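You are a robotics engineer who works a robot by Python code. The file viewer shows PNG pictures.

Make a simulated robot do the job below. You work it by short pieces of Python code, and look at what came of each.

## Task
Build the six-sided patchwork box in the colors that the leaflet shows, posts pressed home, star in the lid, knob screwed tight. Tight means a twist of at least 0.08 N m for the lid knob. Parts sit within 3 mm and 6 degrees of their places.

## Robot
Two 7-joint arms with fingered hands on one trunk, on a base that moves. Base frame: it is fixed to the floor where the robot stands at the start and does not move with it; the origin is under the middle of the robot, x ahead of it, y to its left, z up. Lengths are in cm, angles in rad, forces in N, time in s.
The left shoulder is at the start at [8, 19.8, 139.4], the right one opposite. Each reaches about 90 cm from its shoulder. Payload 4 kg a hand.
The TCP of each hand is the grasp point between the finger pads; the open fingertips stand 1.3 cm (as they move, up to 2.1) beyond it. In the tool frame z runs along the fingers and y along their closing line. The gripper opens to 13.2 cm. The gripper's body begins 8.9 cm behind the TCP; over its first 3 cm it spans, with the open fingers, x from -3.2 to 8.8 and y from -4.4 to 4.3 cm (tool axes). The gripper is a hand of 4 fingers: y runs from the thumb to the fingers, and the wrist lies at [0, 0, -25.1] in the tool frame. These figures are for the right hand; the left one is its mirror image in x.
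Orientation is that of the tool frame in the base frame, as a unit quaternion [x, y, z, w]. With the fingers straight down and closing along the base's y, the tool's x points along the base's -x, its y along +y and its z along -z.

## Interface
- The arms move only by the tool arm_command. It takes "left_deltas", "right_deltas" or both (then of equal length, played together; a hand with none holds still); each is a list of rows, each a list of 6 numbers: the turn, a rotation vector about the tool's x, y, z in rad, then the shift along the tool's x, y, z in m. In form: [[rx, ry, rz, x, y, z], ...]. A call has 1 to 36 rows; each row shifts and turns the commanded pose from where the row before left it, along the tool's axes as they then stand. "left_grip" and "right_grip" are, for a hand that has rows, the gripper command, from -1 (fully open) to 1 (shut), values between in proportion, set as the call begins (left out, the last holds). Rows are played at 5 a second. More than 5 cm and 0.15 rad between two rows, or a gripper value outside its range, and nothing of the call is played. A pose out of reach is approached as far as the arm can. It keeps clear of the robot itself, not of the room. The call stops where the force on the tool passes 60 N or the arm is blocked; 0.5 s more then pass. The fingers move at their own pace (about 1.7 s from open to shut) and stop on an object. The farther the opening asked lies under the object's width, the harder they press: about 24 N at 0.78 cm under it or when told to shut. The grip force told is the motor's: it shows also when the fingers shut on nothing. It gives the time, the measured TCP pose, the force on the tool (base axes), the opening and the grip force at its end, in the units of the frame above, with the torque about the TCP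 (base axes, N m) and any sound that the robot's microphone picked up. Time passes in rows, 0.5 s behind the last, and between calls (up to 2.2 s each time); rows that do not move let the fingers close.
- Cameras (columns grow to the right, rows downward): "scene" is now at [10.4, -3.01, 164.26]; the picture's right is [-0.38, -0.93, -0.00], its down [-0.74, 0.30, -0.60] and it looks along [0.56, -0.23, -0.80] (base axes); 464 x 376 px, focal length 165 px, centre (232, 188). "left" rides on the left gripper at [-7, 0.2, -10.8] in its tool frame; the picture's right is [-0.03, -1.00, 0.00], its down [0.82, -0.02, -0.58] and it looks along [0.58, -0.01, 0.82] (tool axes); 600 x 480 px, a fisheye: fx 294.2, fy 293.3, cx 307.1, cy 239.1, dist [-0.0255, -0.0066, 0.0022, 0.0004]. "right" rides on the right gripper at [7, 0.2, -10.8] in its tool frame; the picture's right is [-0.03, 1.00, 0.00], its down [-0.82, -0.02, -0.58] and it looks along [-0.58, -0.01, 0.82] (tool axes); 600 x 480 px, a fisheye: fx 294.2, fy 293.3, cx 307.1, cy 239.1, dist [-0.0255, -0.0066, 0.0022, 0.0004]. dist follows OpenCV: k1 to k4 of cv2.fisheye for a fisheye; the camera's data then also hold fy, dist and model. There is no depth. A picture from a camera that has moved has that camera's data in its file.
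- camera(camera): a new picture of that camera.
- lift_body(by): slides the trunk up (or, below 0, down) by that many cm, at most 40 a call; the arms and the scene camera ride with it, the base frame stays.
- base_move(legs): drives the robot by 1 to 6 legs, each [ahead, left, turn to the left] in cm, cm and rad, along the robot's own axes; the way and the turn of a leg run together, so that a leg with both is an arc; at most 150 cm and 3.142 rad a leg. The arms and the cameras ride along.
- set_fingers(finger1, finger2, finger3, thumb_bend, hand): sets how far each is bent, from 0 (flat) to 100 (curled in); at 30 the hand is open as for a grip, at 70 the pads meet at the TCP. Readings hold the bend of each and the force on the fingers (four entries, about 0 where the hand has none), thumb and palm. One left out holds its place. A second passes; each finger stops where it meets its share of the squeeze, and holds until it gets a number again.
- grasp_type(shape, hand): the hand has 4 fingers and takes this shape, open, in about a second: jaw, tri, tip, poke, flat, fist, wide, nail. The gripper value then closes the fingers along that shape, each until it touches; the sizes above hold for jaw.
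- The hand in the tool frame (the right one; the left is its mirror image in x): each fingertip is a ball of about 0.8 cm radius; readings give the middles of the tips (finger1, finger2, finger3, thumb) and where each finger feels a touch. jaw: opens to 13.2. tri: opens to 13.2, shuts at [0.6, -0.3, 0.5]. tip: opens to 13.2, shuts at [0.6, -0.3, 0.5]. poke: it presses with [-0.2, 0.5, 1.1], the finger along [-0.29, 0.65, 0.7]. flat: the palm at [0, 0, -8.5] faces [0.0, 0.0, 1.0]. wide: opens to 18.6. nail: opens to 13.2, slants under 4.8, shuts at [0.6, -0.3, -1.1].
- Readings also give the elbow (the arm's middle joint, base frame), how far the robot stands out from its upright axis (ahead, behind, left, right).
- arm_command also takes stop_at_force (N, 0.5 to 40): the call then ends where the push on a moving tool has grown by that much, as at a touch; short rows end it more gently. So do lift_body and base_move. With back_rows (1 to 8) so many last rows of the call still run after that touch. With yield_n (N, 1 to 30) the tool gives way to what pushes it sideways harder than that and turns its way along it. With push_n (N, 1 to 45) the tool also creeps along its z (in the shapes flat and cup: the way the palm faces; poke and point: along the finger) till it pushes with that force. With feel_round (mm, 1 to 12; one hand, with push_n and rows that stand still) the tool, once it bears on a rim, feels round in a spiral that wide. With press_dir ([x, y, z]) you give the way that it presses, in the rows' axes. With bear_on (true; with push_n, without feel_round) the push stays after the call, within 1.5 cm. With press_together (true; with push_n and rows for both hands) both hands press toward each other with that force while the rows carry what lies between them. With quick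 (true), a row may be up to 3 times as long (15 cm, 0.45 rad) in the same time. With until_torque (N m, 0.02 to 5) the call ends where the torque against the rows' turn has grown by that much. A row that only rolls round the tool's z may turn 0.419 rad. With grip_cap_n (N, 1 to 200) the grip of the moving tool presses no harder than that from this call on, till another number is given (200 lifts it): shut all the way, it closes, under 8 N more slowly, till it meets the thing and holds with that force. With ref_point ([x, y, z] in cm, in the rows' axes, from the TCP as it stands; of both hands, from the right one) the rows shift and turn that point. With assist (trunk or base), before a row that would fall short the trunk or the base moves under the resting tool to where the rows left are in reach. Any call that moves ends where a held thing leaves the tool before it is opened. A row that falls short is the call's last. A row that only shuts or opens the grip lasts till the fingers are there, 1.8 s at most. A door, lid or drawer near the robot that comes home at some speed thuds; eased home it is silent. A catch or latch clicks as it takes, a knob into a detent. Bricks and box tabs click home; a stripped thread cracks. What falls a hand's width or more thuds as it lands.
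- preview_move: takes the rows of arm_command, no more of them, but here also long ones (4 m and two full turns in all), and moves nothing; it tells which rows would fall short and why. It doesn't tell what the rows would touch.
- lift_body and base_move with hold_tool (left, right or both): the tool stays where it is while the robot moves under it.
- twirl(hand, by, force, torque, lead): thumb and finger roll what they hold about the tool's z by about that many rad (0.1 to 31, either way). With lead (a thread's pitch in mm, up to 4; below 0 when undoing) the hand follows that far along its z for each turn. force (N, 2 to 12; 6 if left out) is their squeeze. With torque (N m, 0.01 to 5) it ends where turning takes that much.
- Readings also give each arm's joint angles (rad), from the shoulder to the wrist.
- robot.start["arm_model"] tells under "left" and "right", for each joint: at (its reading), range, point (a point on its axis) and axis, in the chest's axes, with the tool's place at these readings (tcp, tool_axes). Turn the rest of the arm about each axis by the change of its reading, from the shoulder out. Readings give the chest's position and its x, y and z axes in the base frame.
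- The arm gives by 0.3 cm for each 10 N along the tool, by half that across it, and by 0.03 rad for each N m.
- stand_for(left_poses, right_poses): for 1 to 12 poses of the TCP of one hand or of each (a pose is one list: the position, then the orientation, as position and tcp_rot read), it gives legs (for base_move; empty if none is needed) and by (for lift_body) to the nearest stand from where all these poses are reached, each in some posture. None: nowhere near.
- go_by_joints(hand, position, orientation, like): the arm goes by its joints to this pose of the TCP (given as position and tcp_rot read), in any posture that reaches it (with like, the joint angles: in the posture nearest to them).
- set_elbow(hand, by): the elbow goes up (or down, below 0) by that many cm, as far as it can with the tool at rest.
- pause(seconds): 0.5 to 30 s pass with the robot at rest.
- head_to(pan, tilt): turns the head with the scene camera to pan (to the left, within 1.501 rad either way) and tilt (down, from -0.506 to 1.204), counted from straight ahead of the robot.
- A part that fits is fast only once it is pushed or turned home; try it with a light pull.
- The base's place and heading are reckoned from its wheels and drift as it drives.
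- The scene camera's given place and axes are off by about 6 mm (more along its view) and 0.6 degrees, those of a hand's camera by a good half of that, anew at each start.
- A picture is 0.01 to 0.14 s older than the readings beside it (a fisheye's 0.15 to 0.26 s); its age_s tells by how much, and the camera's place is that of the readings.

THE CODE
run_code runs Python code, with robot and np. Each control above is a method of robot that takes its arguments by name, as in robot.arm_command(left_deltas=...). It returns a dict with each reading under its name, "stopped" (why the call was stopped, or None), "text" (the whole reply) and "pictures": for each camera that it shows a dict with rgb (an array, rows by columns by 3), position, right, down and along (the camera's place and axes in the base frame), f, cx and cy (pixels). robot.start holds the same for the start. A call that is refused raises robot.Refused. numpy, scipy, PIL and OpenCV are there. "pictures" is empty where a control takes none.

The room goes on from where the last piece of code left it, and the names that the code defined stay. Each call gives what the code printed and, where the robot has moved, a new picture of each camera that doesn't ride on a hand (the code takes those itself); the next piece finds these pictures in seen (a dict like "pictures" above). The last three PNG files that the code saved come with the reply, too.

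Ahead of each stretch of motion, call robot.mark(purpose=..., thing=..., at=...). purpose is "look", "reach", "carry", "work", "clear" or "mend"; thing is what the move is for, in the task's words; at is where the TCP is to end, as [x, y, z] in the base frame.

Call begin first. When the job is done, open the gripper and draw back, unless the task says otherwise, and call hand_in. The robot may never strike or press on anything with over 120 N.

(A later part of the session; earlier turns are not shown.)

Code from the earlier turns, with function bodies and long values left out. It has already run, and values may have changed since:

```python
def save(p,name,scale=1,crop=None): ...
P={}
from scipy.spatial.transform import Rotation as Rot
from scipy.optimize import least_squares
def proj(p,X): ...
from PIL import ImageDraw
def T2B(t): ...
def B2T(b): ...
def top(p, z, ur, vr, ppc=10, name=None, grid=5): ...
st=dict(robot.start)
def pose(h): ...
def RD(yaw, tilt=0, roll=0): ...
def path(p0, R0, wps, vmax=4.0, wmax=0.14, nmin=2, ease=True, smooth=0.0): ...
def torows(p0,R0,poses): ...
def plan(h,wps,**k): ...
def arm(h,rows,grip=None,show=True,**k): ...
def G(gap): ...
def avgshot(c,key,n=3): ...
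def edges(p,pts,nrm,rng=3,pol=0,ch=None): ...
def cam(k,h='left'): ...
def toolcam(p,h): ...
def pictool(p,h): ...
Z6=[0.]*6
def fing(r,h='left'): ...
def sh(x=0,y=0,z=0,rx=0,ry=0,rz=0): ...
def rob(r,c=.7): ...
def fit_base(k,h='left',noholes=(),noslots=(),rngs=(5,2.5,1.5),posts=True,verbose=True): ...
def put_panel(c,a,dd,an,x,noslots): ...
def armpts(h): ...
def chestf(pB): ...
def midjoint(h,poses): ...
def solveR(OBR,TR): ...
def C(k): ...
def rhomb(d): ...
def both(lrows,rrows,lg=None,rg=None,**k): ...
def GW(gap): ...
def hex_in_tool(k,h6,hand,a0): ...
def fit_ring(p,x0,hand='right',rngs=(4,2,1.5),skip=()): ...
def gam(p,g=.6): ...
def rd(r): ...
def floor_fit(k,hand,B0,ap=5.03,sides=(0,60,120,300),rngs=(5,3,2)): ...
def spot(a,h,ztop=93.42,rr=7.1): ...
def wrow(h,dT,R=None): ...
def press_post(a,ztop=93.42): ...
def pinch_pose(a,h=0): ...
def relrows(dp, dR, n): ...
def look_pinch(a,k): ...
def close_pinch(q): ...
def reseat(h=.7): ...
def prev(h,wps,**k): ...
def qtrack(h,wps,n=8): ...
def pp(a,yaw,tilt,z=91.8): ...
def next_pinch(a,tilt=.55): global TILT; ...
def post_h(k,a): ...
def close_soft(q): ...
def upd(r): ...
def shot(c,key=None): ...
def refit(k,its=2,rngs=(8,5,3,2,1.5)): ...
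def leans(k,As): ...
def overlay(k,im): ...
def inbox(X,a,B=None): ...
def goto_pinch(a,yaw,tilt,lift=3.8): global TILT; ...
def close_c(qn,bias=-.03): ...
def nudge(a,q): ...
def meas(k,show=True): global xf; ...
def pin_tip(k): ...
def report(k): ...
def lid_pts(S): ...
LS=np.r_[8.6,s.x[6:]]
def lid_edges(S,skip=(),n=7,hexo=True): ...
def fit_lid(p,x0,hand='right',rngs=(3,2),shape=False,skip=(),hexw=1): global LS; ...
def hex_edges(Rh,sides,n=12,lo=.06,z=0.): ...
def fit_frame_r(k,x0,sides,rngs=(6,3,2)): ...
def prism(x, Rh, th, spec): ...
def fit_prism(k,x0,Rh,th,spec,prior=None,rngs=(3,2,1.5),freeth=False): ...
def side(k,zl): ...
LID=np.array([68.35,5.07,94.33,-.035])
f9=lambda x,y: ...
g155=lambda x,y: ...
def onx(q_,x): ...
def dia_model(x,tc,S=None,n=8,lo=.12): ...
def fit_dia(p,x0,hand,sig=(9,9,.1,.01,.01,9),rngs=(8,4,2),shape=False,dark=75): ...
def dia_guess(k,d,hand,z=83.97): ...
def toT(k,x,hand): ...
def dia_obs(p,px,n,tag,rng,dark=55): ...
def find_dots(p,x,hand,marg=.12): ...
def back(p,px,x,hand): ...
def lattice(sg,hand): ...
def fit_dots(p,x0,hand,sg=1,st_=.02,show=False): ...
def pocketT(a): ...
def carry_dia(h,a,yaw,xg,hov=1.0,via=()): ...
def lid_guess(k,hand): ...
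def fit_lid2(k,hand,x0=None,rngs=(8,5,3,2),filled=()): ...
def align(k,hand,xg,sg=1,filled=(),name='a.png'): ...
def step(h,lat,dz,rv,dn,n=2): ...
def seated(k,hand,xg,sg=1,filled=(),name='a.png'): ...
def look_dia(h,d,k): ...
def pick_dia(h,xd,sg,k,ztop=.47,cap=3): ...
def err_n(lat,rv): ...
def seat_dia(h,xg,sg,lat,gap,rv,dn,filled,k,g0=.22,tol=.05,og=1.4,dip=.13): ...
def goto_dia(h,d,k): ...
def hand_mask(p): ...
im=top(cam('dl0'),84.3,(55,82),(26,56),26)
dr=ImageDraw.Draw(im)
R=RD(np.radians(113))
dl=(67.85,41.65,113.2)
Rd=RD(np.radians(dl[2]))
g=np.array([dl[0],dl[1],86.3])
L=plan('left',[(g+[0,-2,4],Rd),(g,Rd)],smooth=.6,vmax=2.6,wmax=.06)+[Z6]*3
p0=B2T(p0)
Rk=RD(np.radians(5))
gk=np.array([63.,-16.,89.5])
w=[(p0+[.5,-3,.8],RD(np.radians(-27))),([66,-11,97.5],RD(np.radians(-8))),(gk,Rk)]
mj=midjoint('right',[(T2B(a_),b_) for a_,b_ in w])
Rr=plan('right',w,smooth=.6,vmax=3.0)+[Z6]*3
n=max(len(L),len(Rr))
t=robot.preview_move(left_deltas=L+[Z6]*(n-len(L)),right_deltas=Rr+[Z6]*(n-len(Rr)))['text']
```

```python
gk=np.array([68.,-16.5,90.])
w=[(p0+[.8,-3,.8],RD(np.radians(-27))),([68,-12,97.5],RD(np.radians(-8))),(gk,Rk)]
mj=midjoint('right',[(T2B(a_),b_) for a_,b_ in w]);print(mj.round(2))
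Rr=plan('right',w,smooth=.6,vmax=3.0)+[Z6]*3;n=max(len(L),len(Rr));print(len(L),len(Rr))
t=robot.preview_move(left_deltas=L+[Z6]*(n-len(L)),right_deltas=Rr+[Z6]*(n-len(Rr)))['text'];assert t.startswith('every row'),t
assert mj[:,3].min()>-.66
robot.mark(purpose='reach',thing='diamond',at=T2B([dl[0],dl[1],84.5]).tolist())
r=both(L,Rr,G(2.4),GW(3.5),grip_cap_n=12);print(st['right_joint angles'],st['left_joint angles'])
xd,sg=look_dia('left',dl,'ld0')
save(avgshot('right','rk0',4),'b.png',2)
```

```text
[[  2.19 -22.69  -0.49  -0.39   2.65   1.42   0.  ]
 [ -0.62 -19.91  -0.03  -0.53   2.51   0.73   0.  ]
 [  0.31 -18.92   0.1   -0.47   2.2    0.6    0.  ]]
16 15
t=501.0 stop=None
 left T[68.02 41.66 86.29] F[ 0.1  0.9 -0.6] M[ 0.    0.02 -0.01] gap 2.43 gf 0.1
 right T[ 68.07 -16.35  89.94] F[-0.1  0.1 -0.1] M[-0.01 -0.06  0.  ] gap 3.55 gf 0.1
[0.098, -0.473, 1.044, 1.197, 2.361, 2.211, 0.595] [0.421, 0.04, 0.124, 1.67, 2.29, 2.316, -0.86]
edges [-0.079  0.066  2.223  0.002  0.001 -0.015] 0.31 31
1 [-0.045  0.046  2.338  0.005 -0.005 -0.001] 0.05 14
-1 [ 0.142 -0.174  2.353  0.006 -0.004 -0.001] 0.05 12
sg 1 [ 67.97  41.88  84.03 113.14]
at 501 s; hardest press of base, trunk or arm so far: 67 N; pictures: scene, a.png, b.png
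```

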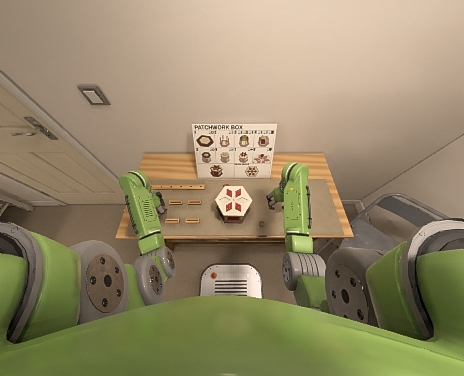

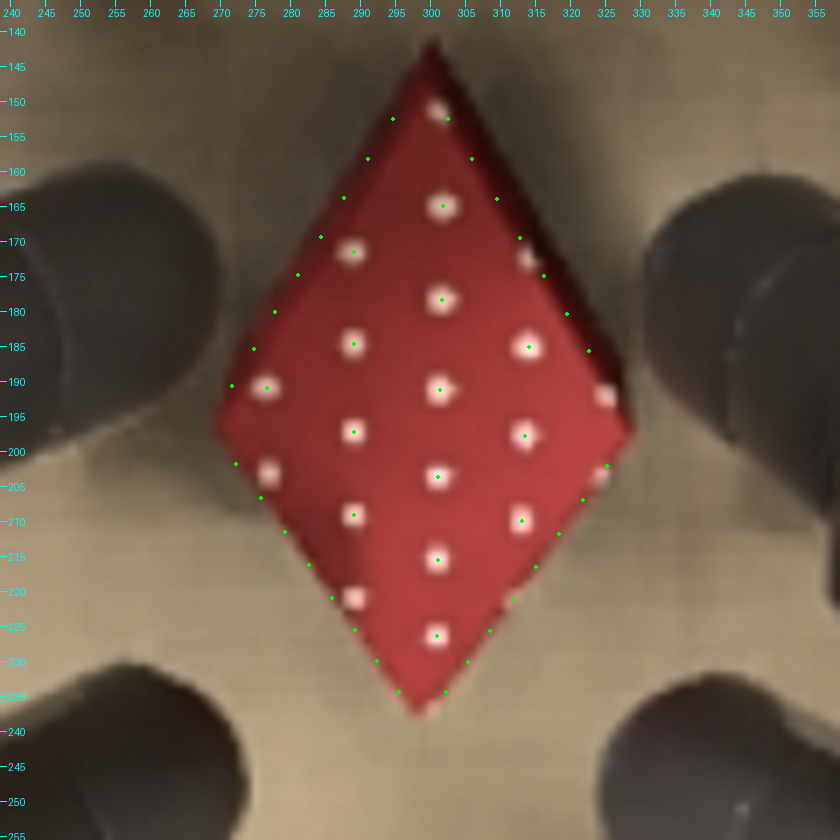

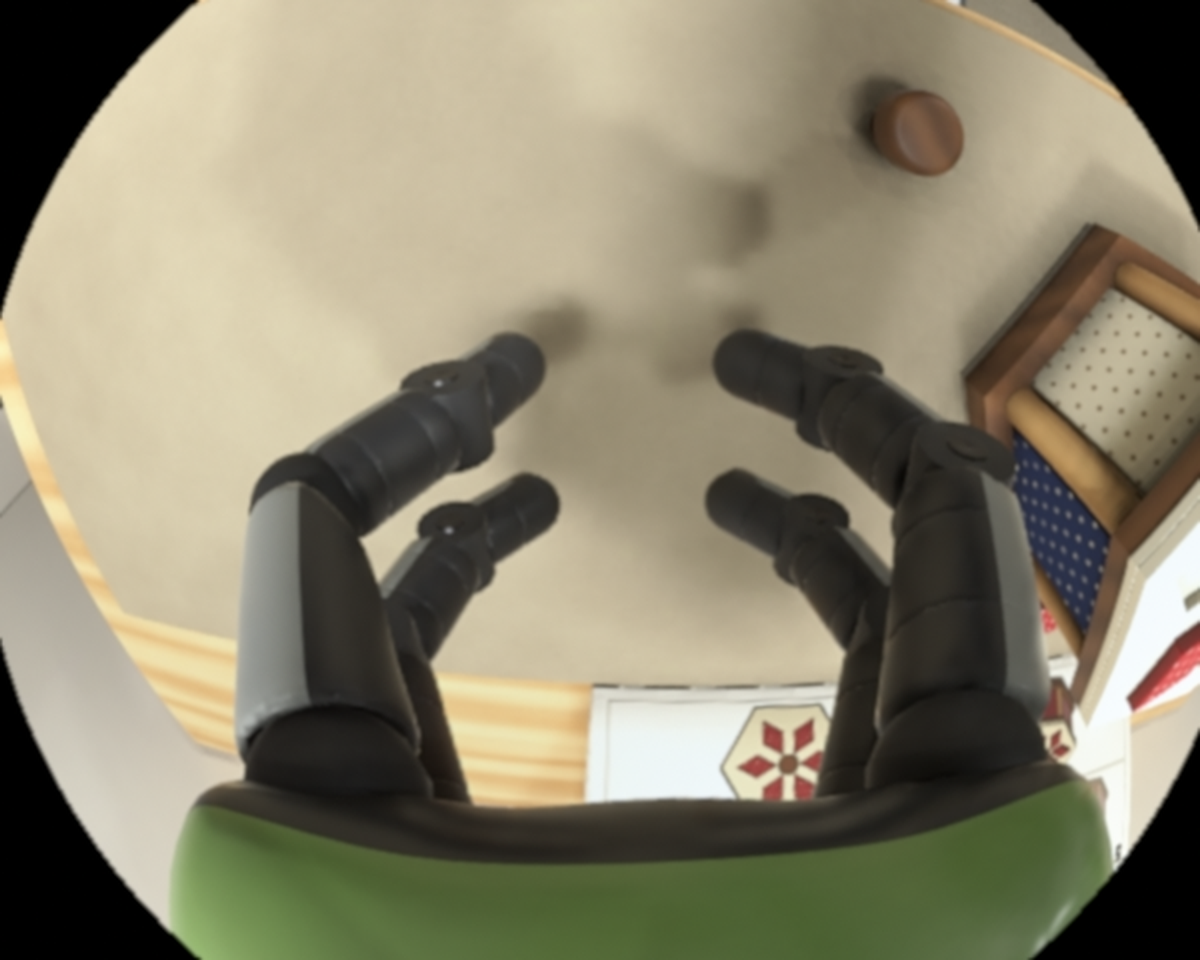

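```python
xg=pick_dia('left',xd,sg,'ld1',.53,3)
assert xg[2]<.68
LID[:3]=[68.36,5.02,94.33]
r=carry_dia('left',90,90,xg,.9)
avgshot('left','ld2',3);P['ld2']['hand_name']='left';xg,lat,gap,rv,dn=align('ld2','left',xg,sg,(210,30,330,150),'c.png')
```

```text
{'finger_gap': 0.89, 'finger_force': 3.1, 'bend': [68.0, 68.0, 68.0, 67.0], 'finger forces': [2.4, 2.5, 2.4, 0.1, 2.5, 0.0], 'fingertips': [[-1.77, 1.22, 0.52], [1.82, 1.14, 0.43], [1.72, -1.06, 0.54], [-1.86, -1.13, 0.51]], 'touch': [[-1.53, 0.67, 0.5], [1.53, 0.72, 0.49], [1.5, -0.58, 0.57], [-1.51, -0.55, 0.53]]}
held [-0.029  0.038  0.37  -0.016  0.002  0.006] 0.05 14 [0.12, 0.03, 0.41]
q2 min -0.29 err 0.0
[68.637  8.936 96.79 ] [2.5, 2.4, 2.7, 0.0, 2.3, 0.0] None
dia [-0.051  0.029  0.342 -0.016 -0.004  0.005] 0.04 13
lid [3.878 0.217 2.328 0.002 0.003 0.012] sd [0.008 0.004 0.021 0.002 0.003 0.001] 0.16 98 6
=> shift [-0.155  0.125  0.001] gap 0.92 turn [0.019 0.007 0.007]
lid at [68.35  5.27 94.43]
at 508 s; hardest press of base, trunk or arm so far: 67 N; pictures: scene, b.png, c.png
```

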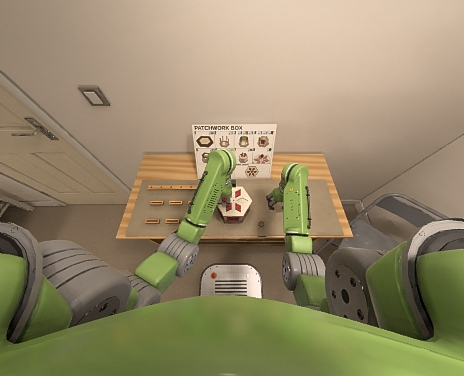

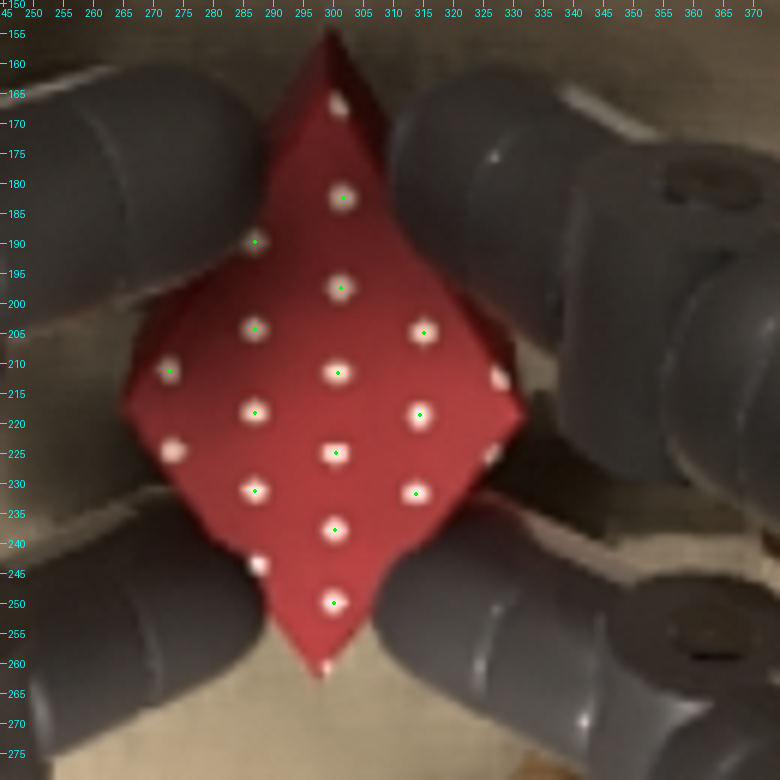

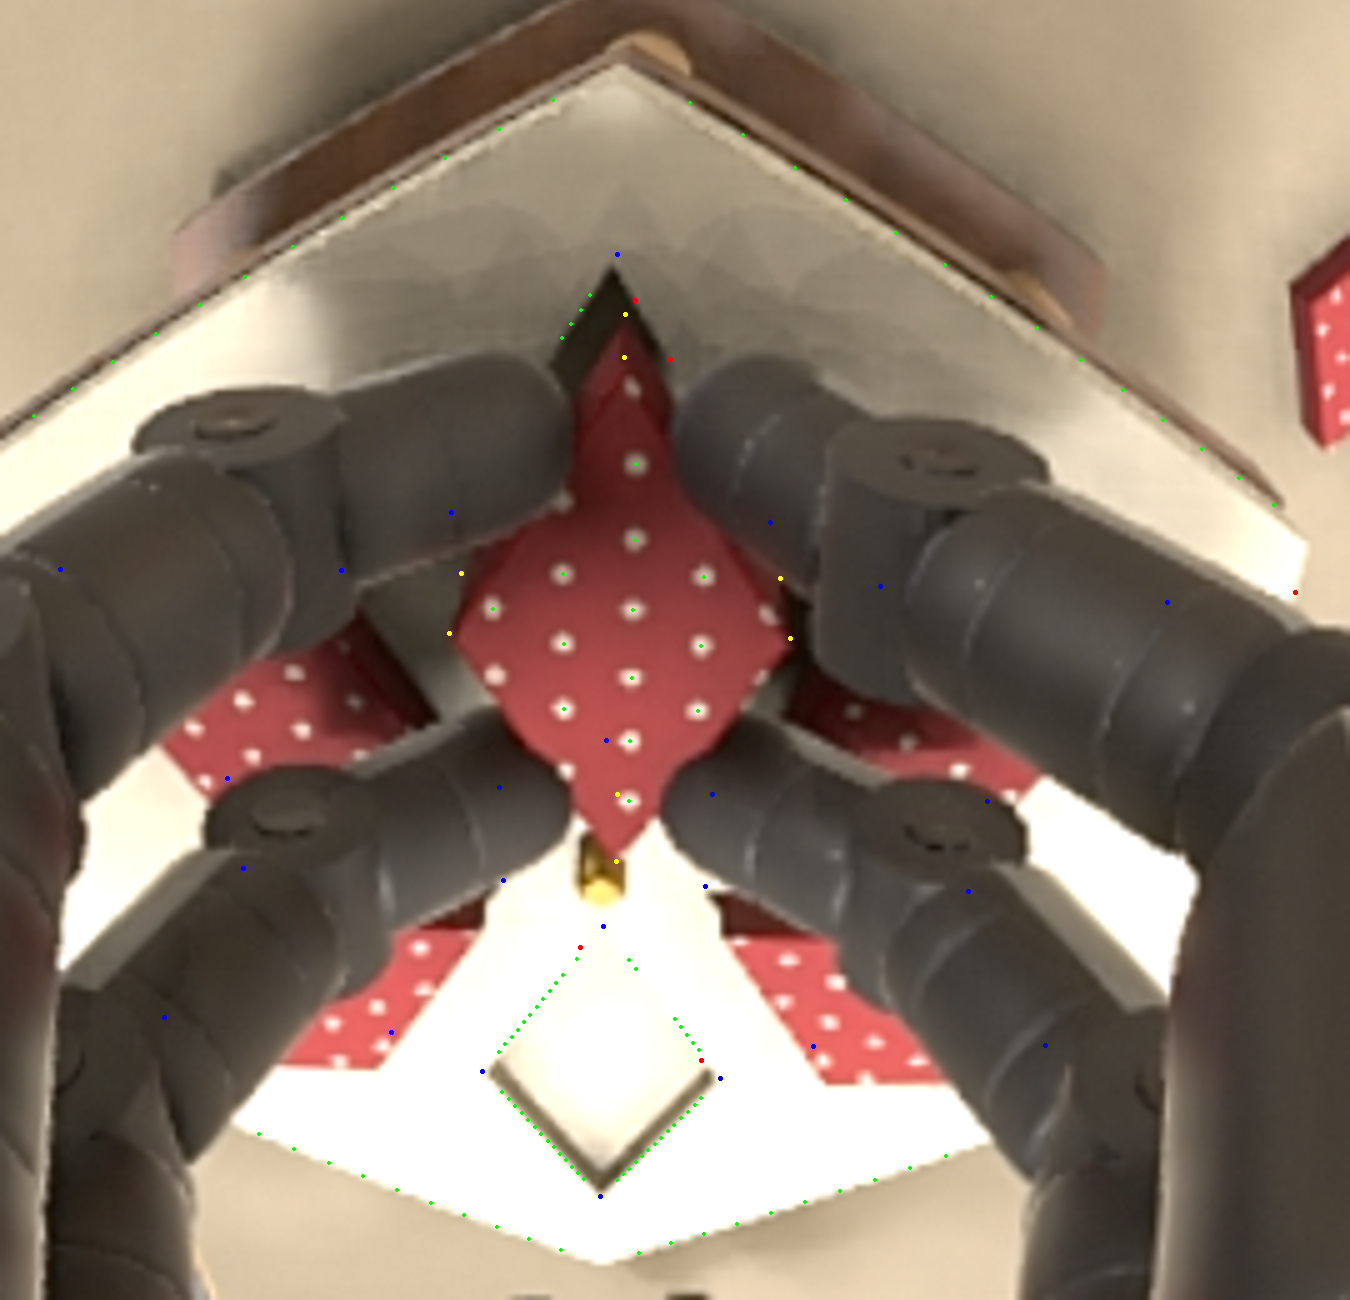

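```python
def fit_lid2(k,hand,x0=None,rngs=(8,5,3,2),filled=()):
    p=P[k];p['hand_name']=hand;tc=toolcam(p,hand);xp=lid_guess(k,hand);x=xp.copy() if x0 is None else np.array(x0,float);M=hand_mask(p)
    t,Rt=pictool(p,hand);R=Rot.from_rotvec(xp[3:]).as_matrix();skip=[]
    for i in range(6):
        e=B2T(Rt@R@[np.cos(i*np.pi/3),np.sin(i*np.pi/3),0]);a=int(round((np.degrees(np.arctan2(e[1],e[0]))-30)/60)*60+30)%360
        if a in filled: skip.append(i)
    pts,nr,tag=lid_edges(np.r_[8.58,LS[1:]],skip,n=14)
    vis=(tag<0)&((((tc['position']-xp[:3])@R-pts)*nr).sum(1)>0);pts=pts+np.outer(vis,[0,0,.88])
    def mod(x):
        R=Rot.from_rotvec(x[3:6]).as_matrix();X=pts@R.T+x[:3];px=proj(tc,X);d=proj(tc,X+.01*np.cross(nr,[0,0,1.])@R.T)-px;d/=np.linalg.norm(d,axis=1)[:,None];n=np.c_[-d[:,1],d[:,0]]
        n*=np.sign(((proj(tc,X+.01*nr@R.T)-px)*n).sum(1))[:,None];return px,n
    for rng in rngs:
        px,n=mod(x);e,w=edges(p,px,n,rng,1);e2,w2=edges(p,px,n,rng,-1,[0,.3,.7]);e[tag<0]=e2[tag<0];w[tag<0]=w2[tag<0]
        ii=lambda q_:M[np.clip(q_[:,1].round().astype(int),0,479),np.clip(q_[:,0].round().astype(int),0,599)]
        ok=(w>5)&(ii(px)==0)&(ii(e)==0)&(px[:,1]>4)&(px[:,1]<395)&(px[:,0]>20)&(px[:,0]<580)
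        wt=np.where(vis,.5,np.where((tag>=0)&(np.abs(px[:,0]-305)<20)&(px[:,1]<165)&(px[:,1]>125),2,1))
        s=least_squares(lambda x:np.r_[(rob(((mod(x)[0]-e)*n).sum(1),.4)*wt)[ok],.3*(x-xp)/[.5,.5,.12,.004,.004,.03]],x);x=s.x
    J=s.jac;sd=np.sqrt(np.diag(np.linalg.inv(J.T@J)))*.3;res=((mod(x)[0]-e)*n).sum(1);inl=ok&(np.abs(res)<.7)
    return x,sd,np.median(np.abs(s.fun[:-6])),mod(x)[0][inl],e[ok&~inl]
FL=(210,30,330,150)
xg,lat,gap,rv,dn=align('ld2','left',xg,sg,FL,'b.png')
o=seat_dia('left',xg,sg,lat,gap,rv,dn,FL,'ld',g0=.27,dip=.0,tol=.05,og=1.4)
```

```text
dia [-0.052  0.029  0.34  -0.016 -0.004  0.005] 0.05 13
lid [4.008 0.241 2.451 0.005 0.008 0.009] sd [0.01  0.004 0.02  0.002 0.003 0.001] 0.1 99 2
=> shift [-0.03   0.164  0.001] gap 1.06 turn [0.022 0.012 0.004]
lid at [68.32  5.14 94.31]
[68.557  9.26  96.13 ] [-0.15, -0.01, 0.04] None
dia [-0.059  0.026  0.349 -0.015 -0.008 -0.001] 0.04 13
lid [ 4.272  0.184  1.793  0.006  0.009 -0.   ] sd [0.01  0.007 0.019 0.002 0.002 0.002] 0.11 102 0
=> shift [ 0.251  0.146 -0.001] gap 0.4 turn [0.021 0.016 0.001]
lid at [68.35  4.99 94.31]
   err 0.253 fz 0.04
[68.55   8.911 95.97 ] [0.05, -0.36, 0.16] None
dia [-0.062  0.026  0.344 -0.014 -0.008 -0.001] 0.04 13
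lid [4.02  0.088 1.755 0.005 0.007 0.001] sd [0.009 0.008 0.019 0.002 0.003 0.002] 0.1 94 1
=> shift [0.003 0.043 0.   ] gap 0.36 turn [0.019 0.015 0.002]
lid at [68.38  4.94 94.39]
   err 0.042 fz 0.16
dip [-0.2, -0.1, 0.0] [0.02, 0.29, 0.1] [2.4, 2.2, 2.4, 0.0, 2.3, 0.0] None
1.3 [0.0, 0.7, 1.3, 0.0, 0.0, 0.1] [-0.15, 0.2, 0.06] [[-1.78, 1.43, 0.48], [1.75, 1.39, 0.51], [1.81, -1.23, 0.5], [-1.95, -1.38, 0.46]]
dia [-0.162  0.103  0.679  0.154  0.086 -0.012] 0.06 12
lid [4.005 0.049 1.705 0.007 0.007 0.001] sd [0.009 0.008 0.019 0.002 0.003 0.002] 0.09 98 0
=> shift [-0.009  0.106  0.001] gap -0.01 turn [-0.147 -0.079  0.014]
lid at [68.4   4.92 94.39]
at 512 s; hardest press of base, trunk or arm so far: 67 N; pictures: scene, b.png, c.png, a.png
```

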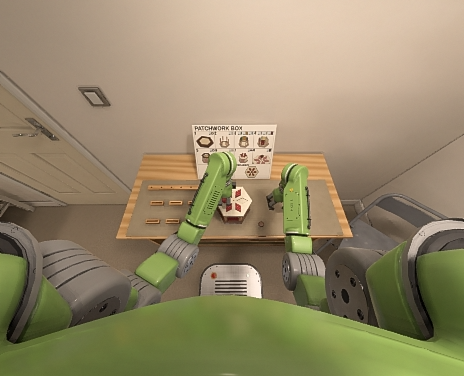

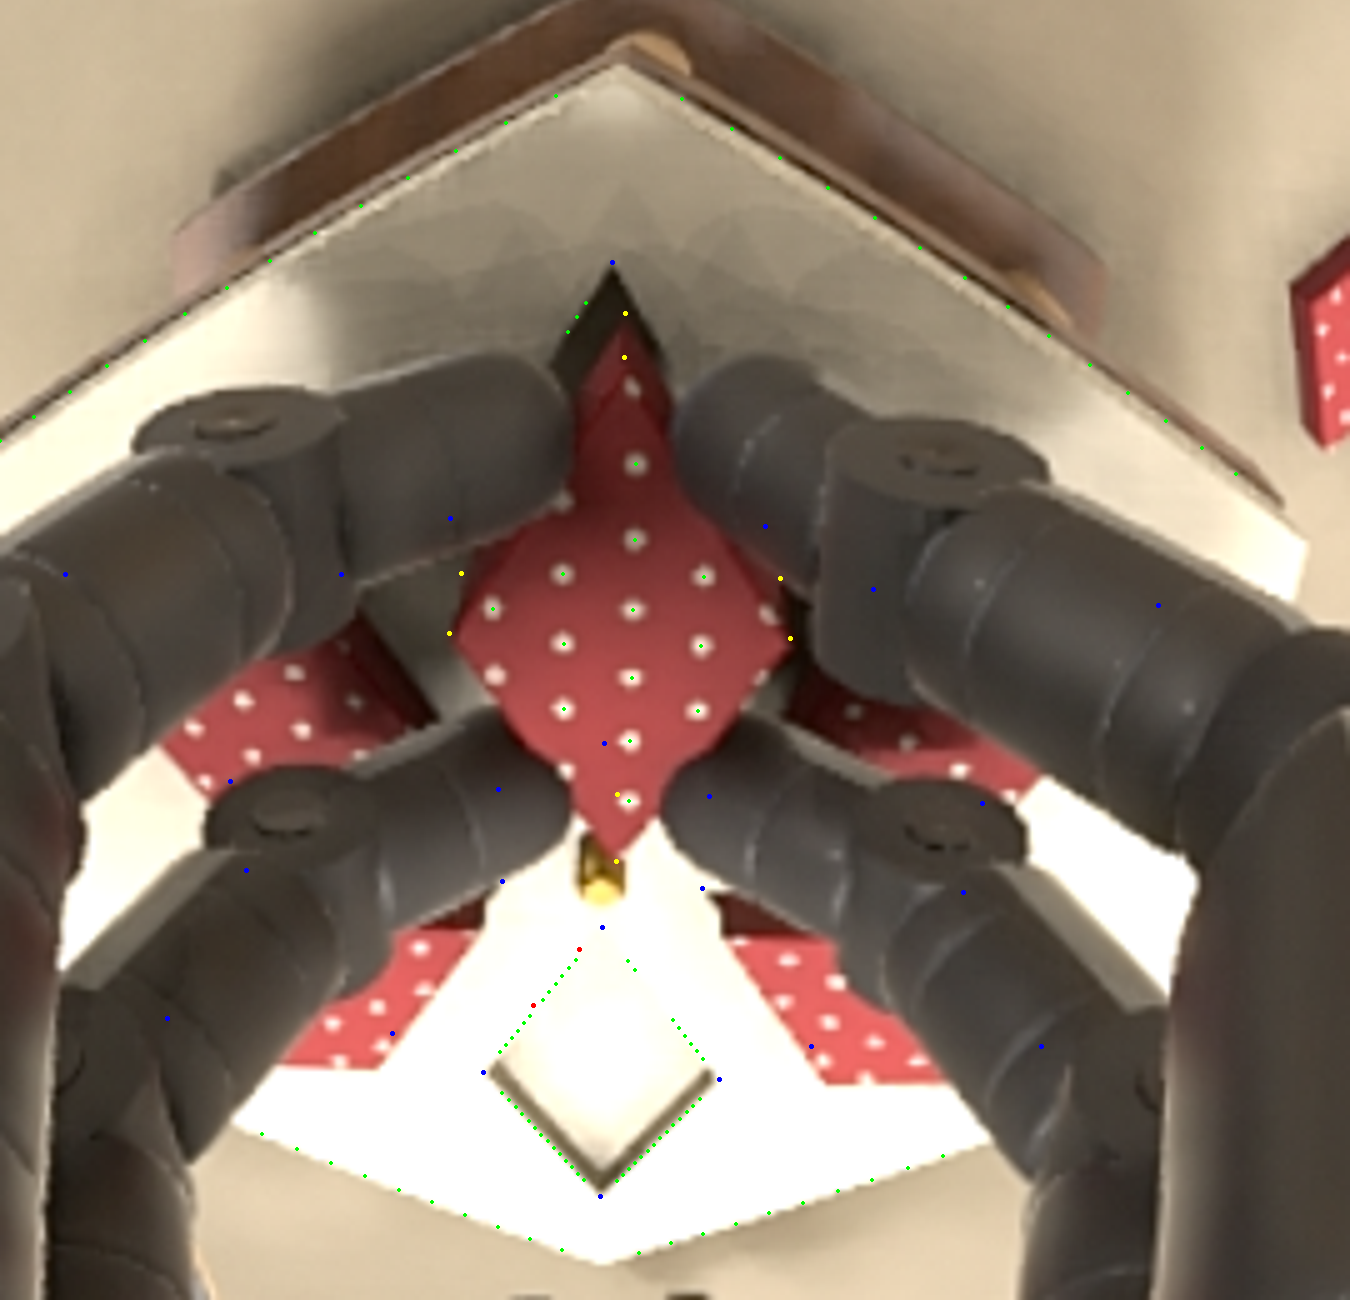

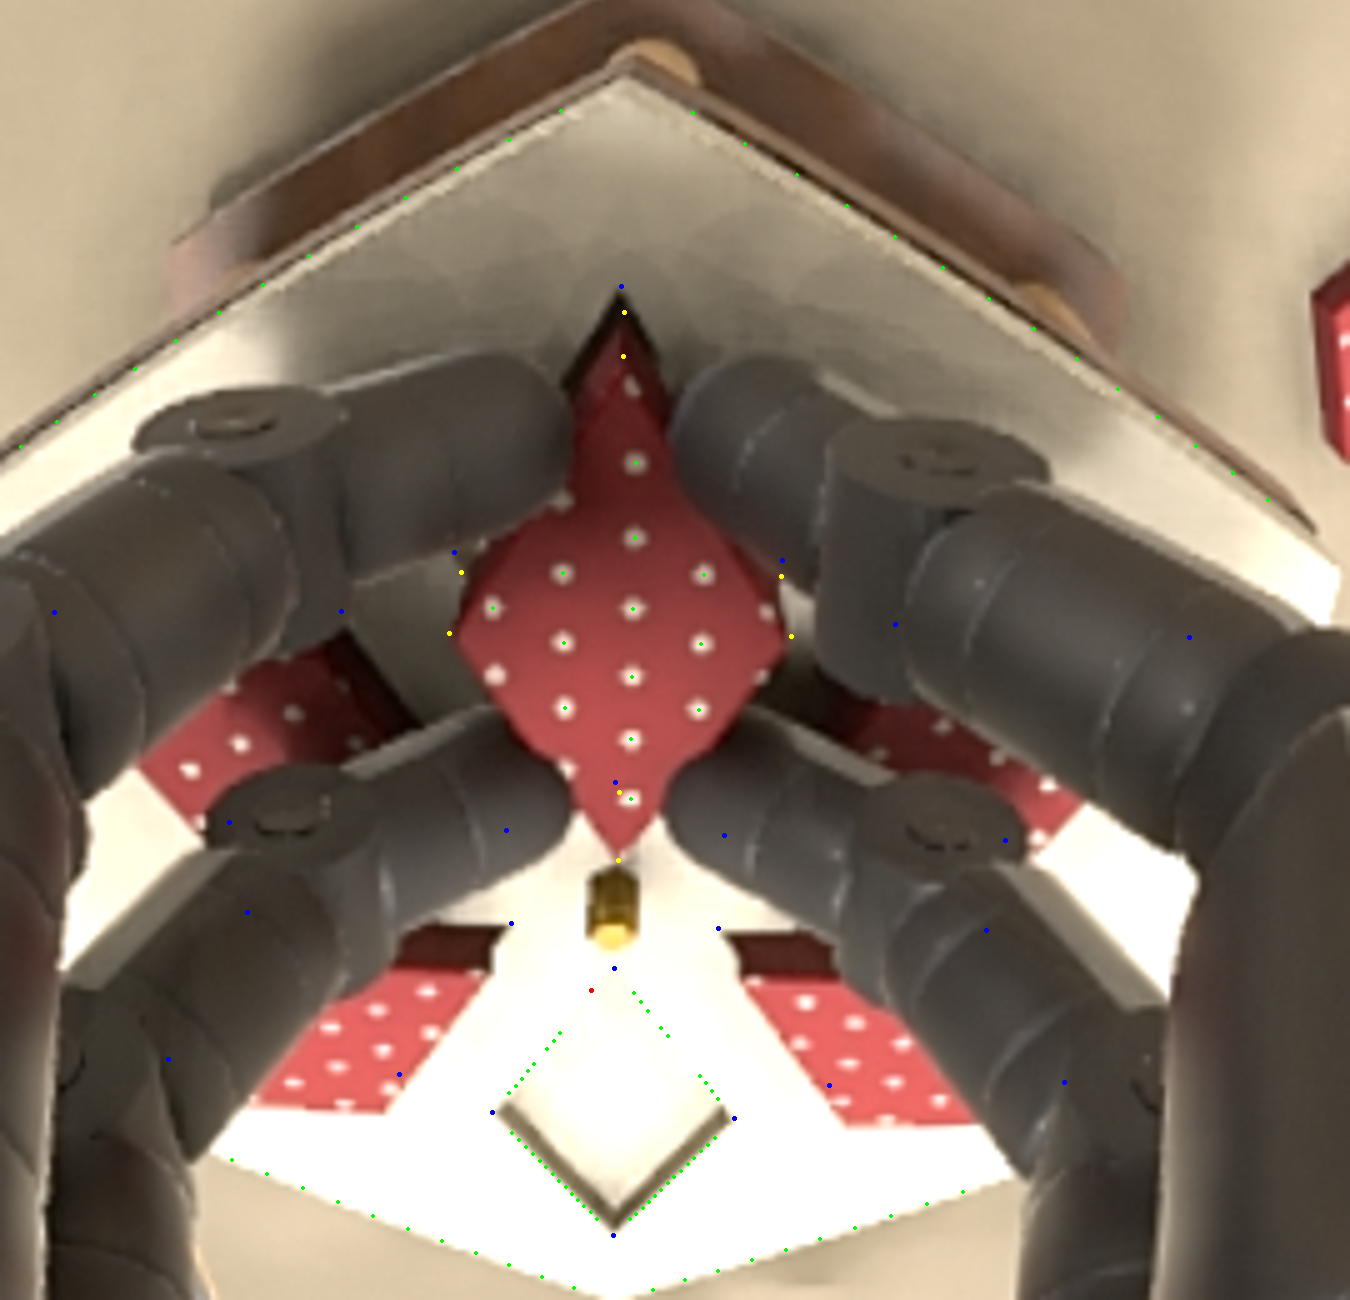

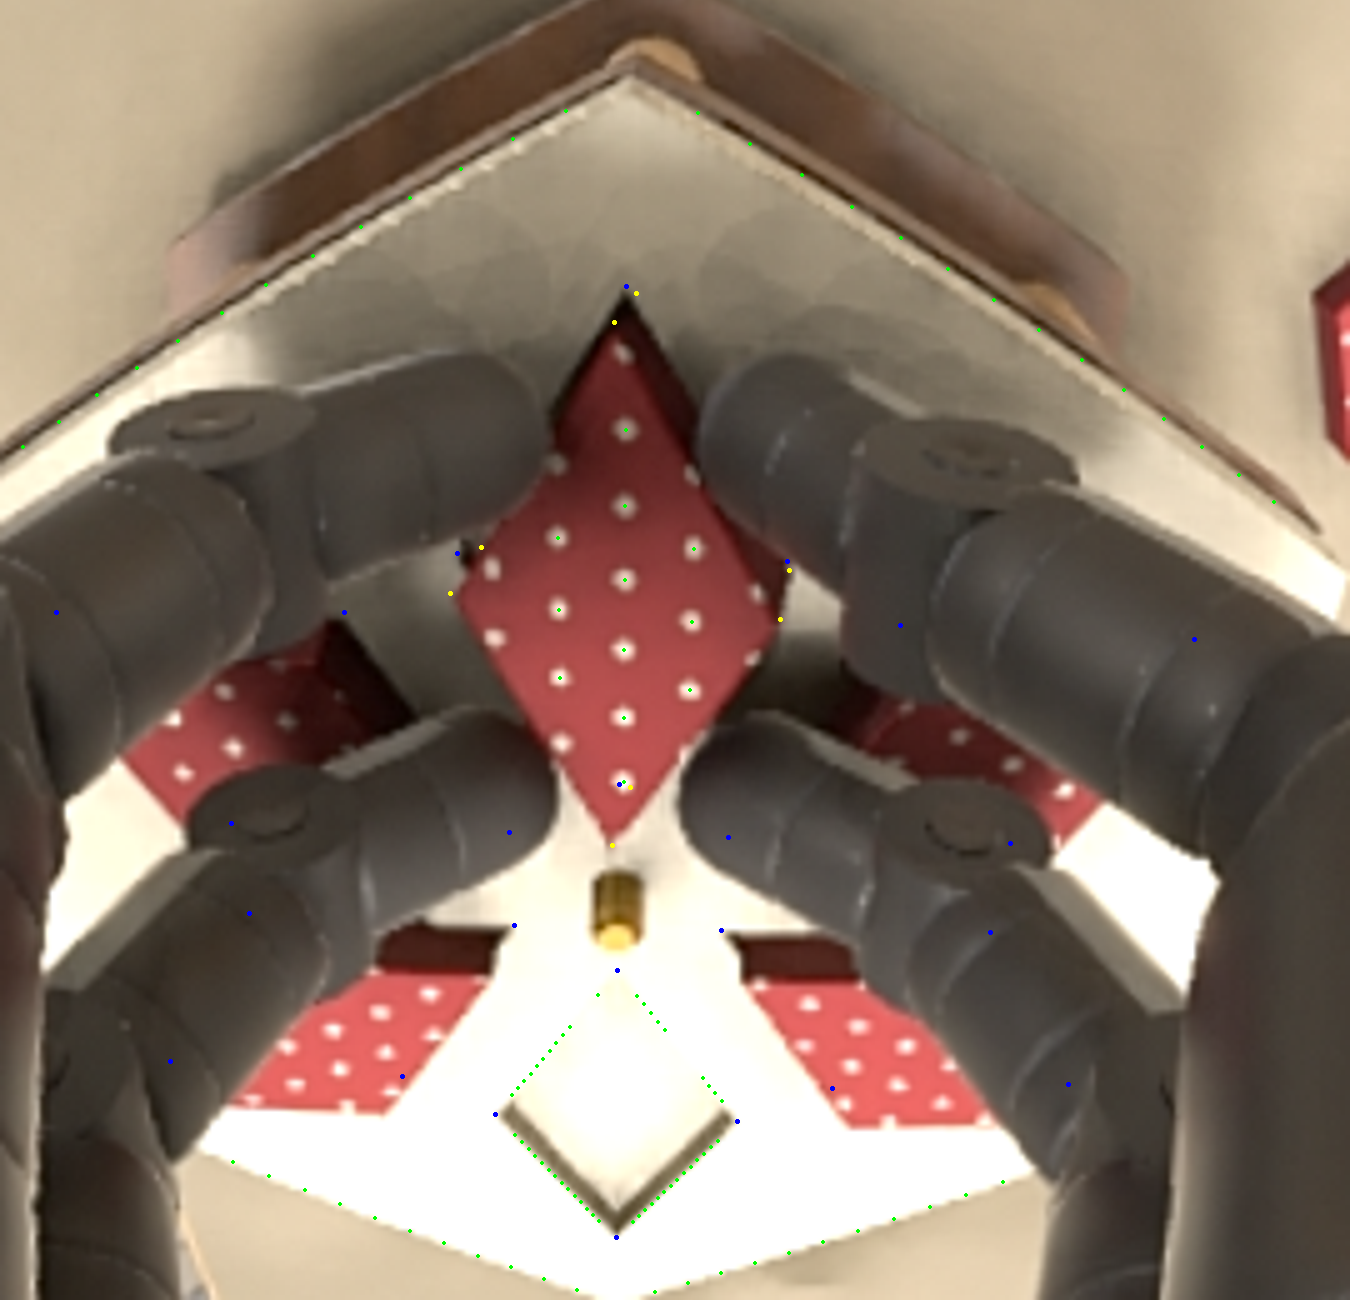

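```python
print(st['left_bend'])
robot.mark(purpose='mend',thing='diamond',at=st['left_position'])
for b in(69.5,70.3):
    r=upd(robot.set_fingers(hand='left',finger3=b));fing(r,'left');print(r['left_contact_force'])
    avgshot('left','ld5',3);o=align('ld5','left',o[0]*[1,1,1,.5,.5,1]+[0,0,.1,0,0,0],1,FL)
    if np.linalg.norm(o[3][:2])<.12: break
```

```text
[66.0, 67.0, 67.0, 66.0]
{'finger_gap': 1.33, 'finger_force': 1.2, 'bend': [66.0, 66.0, 69.0, 66.0], 'finger forces': [0.2, 1.3, 0.4, 0.0, 0.0, 0.0], 'fingertips': [[-1.78, 1.43, 0.48], [1.75, 1.38, 0.44], [1.87, -0.92, 0.45], [-1.95, -1.38, 0.46]], 'touch': [None, [2.26, 1.81, 0.9], None, None]}
[1.4, -0.8, 0.9]
dia [-0.143  0.193  0.729  0.164  0.091  0.003] 0.05 14
lid [4.016 0.112 1.707 0.006 0.007 0.002] sd [0.009 0.008 0.02  0.002 0.003 0.002] 0.09 92 0
=> shift [-0.024  0.085  0.001] gap -0.06 turn [-0.158 -0.084 -0.   ]
lid at [68.38  4.91 94.39]
{'finger_gap': 1.32, 'finger_force': 1.7, 'bend': [66.0, 66.0, 69.0, 66.0], 'finger forces': [0.3, 1.4, 0.8, 0.0, 0.0, 0.1], 'fingertips': [[-1.77, 1.56, 0.47], [1.8, 1.55, 0.42], [1.84, -0.94, 0.55], [-1.95, -1.38, 0.46]], 'touch': [[-1.5, 0.94, 0.91], [2.05, 1.69, 0.86], [1.55, -0.3, 0.71], None]}
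[0.9, -0.5, 0.3]
dia [-0.208  0.265  0.766  0.137  0.077  0.03 ] 0.03 13
lid [4.012 0.128 1.711 0.005 0.006 0.002] sd [0.009 0.008 0.02  0.002 0.003 0.002] 0.08 91 0
=> shift [ 0.051  0.002 -0.   ] gap -0.1 turn [-0.132 -0.071 -0.028]
lid at [68.38  4.9  94.39]
at 514 s; hardest press of base, trunk or arm so far: 67 N; pictures: scene, a.png
```

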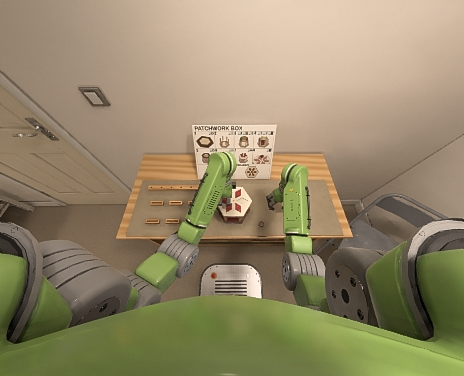

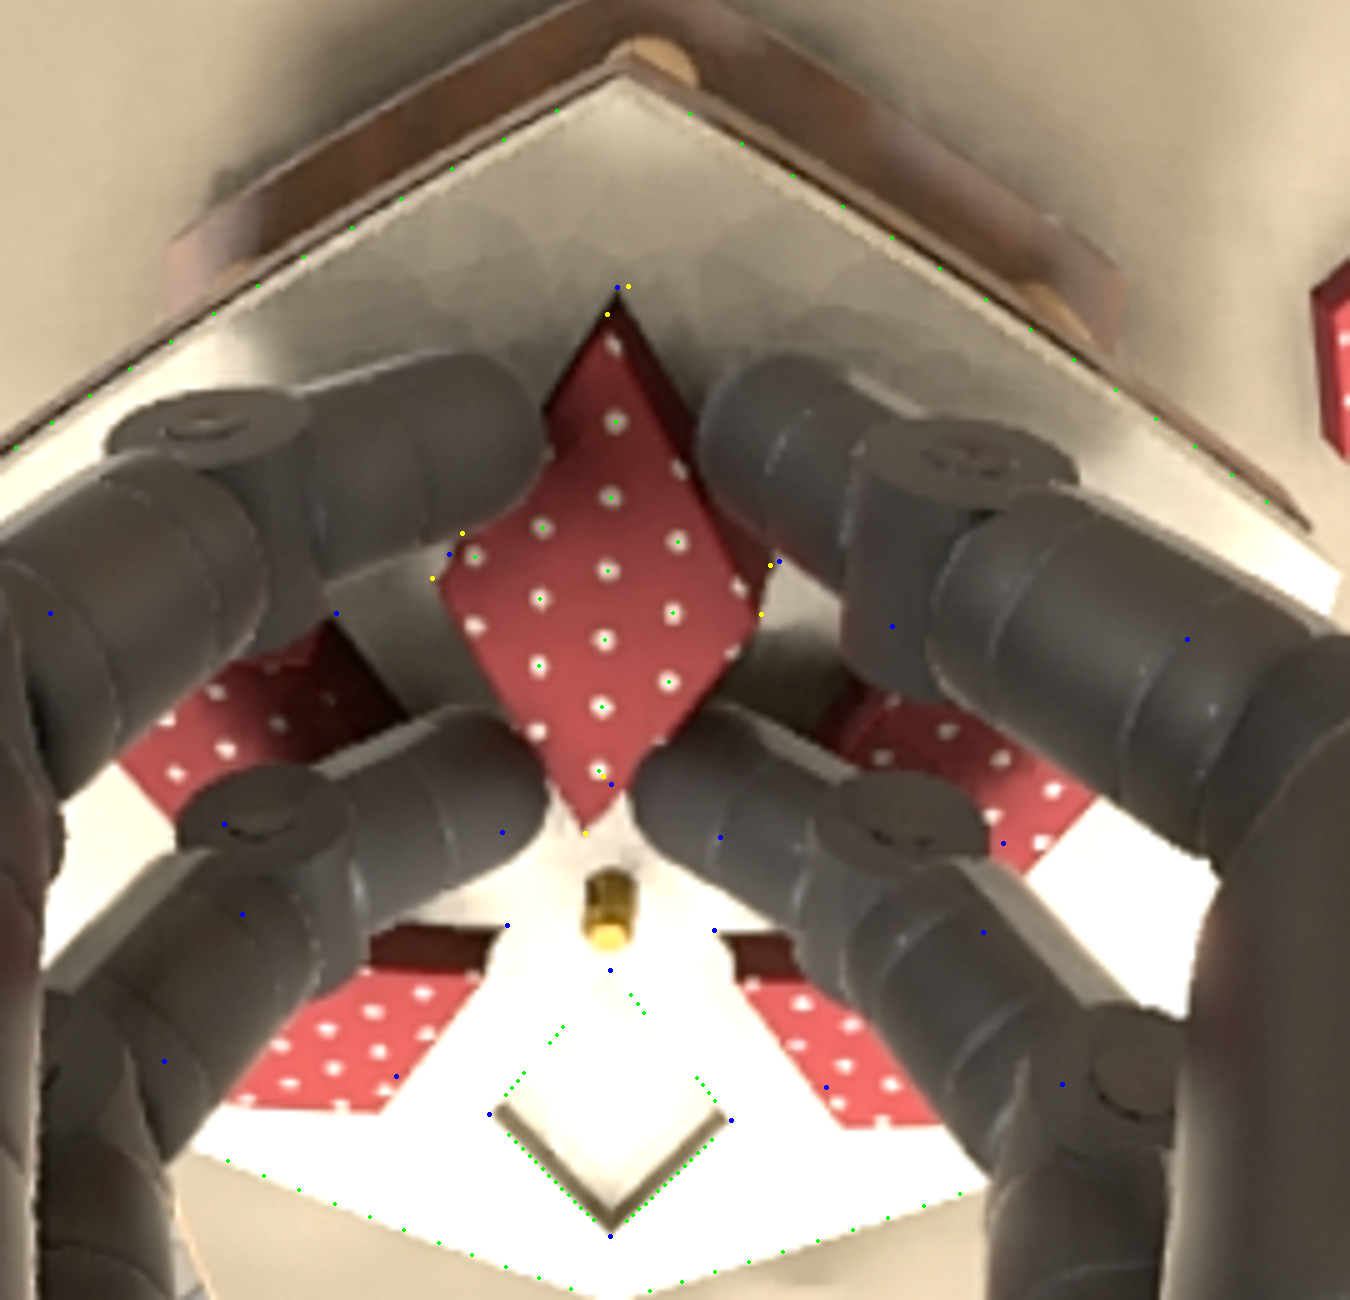

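```python
r=upd(robot.set_fingers(hand='left',finger3=67));fing(r,'left');print(r['left_contact_force'])
avgshot('left','ld5',3);o=align('ld5','left',[-.15,.15,.92,0,0,.02],1,FL)
```

```text
{'finger_gap': 1.32, 'finger_force': 0.0, 'bend': [66.0, 67.0, 68.0, 66.0], 'finger forces': [0.1, 0.5, 0.1, 0.1, 0.0, 0.1], 'fingertips': [[-1.77, 1.56, 0.47], [1.88, 1.4, 0.4], [1.82, -1.27, 0.48], [-1.95, -1.38, 0.46]], 'touch': [None, [2.36, 2.03, 1.0], None, None]}
[-0.1, 0.5, -0.4]
dia [-0.189  0.105  0.909 -0.    -0.013  0.02 ] 0.05 14
lid [4.012 0.08  1.68  0.007 0.007 0.001] sd [0.009 0.008 0.019 0.002 0.003 0.002] 0.09 95 0
=> shift [ 0.133 -0.032 -0.001] gap -0.28 turn [ 0.007  0.02  -0.019]
lid at [68.37  4.97 94.21]
at 515 s; hardest press of base, trunk or arm so far: 67 N; pictures: scene, a.png
```

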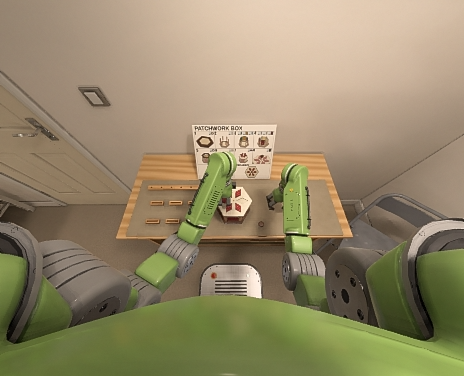

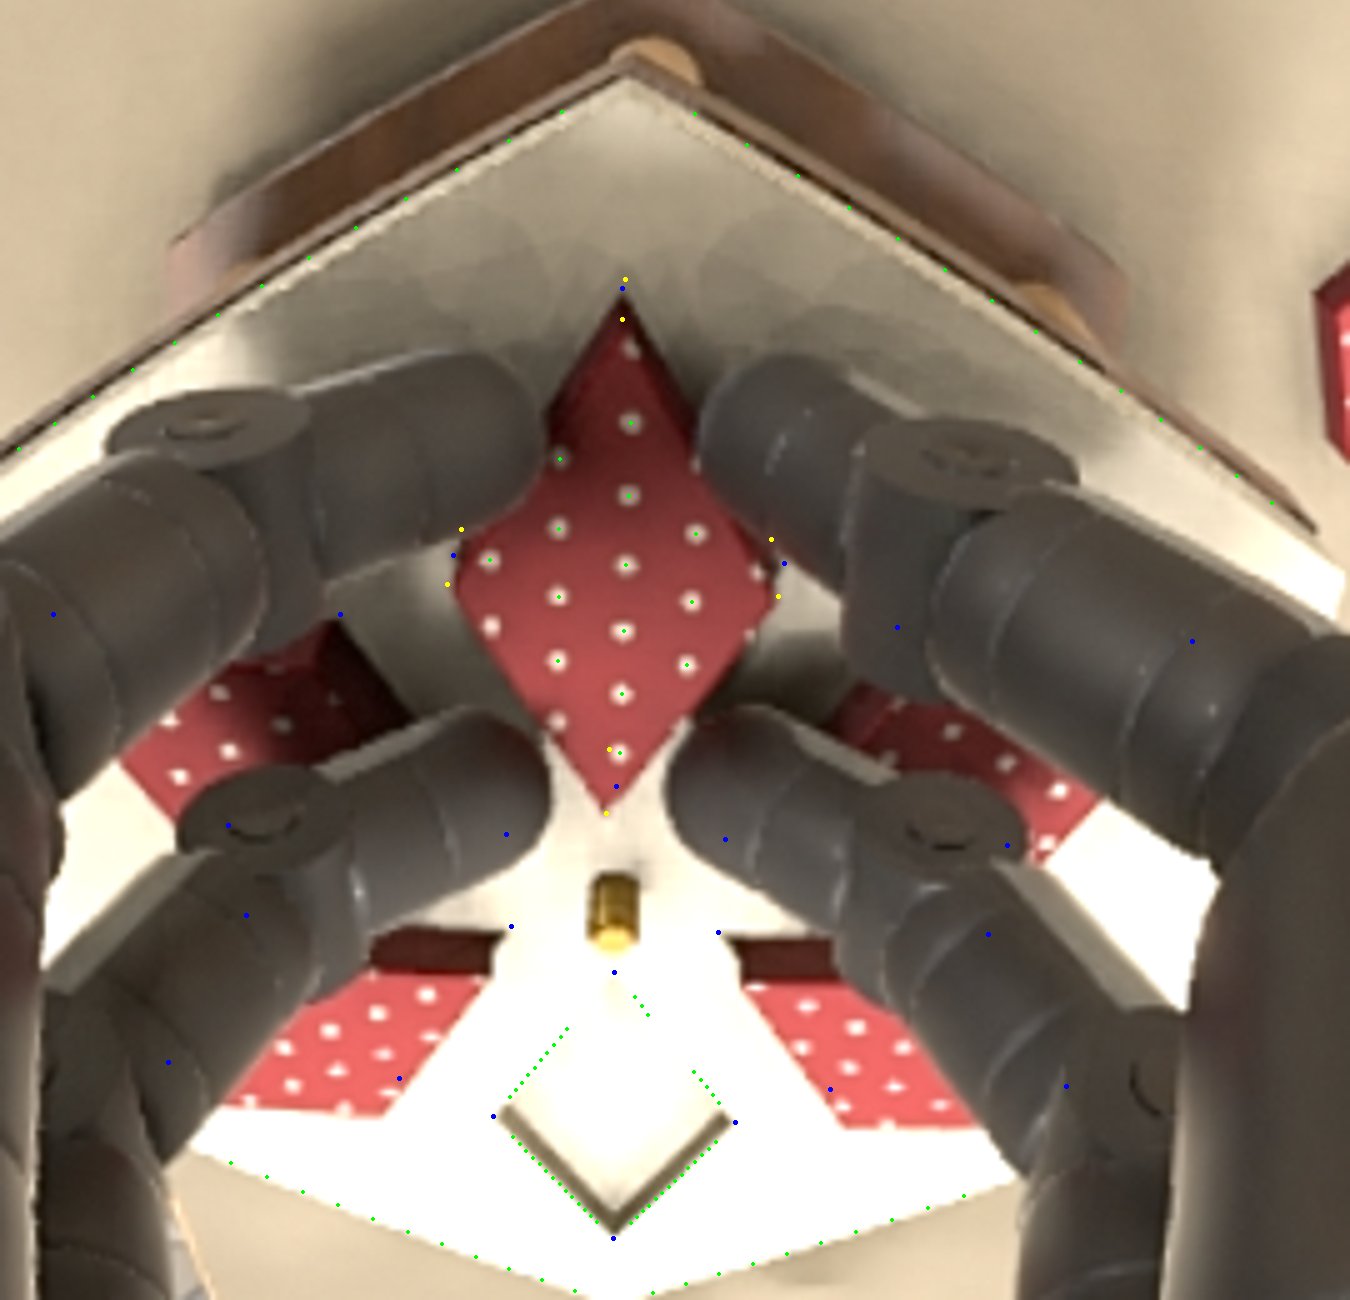

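```python
robot.mark(purpose='clear',thing='diamond',at=(pose('left')[0]+[0,0,1.5]).tolist())
r=arm('left',[sh(z=-.6),sh(z=-1.)],show=False)
p0,R0=pose('left');p0=B2T(p0);d6=(82.05,8.3,77);Rd=RD(np.radians(81));g=np.array([82.55,8.3,86.6])
w=[(p0+[3,0,.9],R0),([82.5,8.4,98],Rd),([84.2,8.3,94],Rd),([83.7,8.3,90],Rd),(g,Rd)]
ps=path(*pose('left'),[(T2B(a_),b_) for a_,b_ in w],smooth=.35,vmax=3.2);print(np.array([B2T(a_) for a_,b_ in ps]).round(1).tolist())
rows=torows(*pose('left'),ps)+[Z6]*3
t=robot.preview_move(left_deltas=rows)['text'];assert t.startswith('every row'),t
robot.mark(purpose='reach',thing='diamond',at=T2B([82.2,8.3,84.55]).tolist())
r=arm('left',rows,G(2.0),grip_cap_n=8);fing(r)
xd,sg=look_dia('left',d6,'ld0');save(gam(P['ld0'],.8),'b.png',2)
```

```text
[[69.6, 9.0, 98.0], [71.7, 9.0, 98.4], [74.6, 8.9, 98.4], [77.4, 8.7, 98.3], [80.2, 8.5, 98.1], [82.6, 8.4, 97.3], [83.8, 8.3, 94.9], [84.0, 8.3, 92.2], [83.4, 8.3, 89.3], [82.8, 8.3, 87.5], [82.6, 8.3, 86.6]]
t=519.1 stop=None
 left T[82.64  8.19 86.71] F[-0.3  0.1  0.2] M[-0.    0.01 -0.01] gap 1.89 gf 0.1
{'left_mean force': [-0.21, -0.07, 0.23], 'right_mean force': [-0.53, -0.48, 0.11], "left joints allow a turn about the tool's z of": [2.618, -3.316], 'hardest press of base, trunk or arm so far': '67 N', 'stops so far': 2}
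{'finger_gap': 1.89, 'finger_force': 0.1, 'bend': [64.0, 64.0, 64.0, 64.0], 'finger forces': [0.0, 0.0, 0.0, 0.1, 0.0, 0.1], 'fingertips': [[-1.76, 1.73, 0.47], [1.8, 1.77, 0.5], [1.8, -1.65, 0.54], [-1.91, -1.74, 0.51]]}
edges [ 0.145  0.735  2.647 -0.004  0.004  0.093] 0.11 22
1 [ 0.069  0.733  2.614 -0.002  0.001  0.09 ] 0.05 12
-1 [ 0.271  0.531  2.619 -0.002  0.001  0.09 ] 0.05 11
sg 1 [81.92  8.28 83.98 76.12]
at 519 s; hardest press of base, trunk or arm so far: 67 N; pictures: scene, a.png, b.png
```

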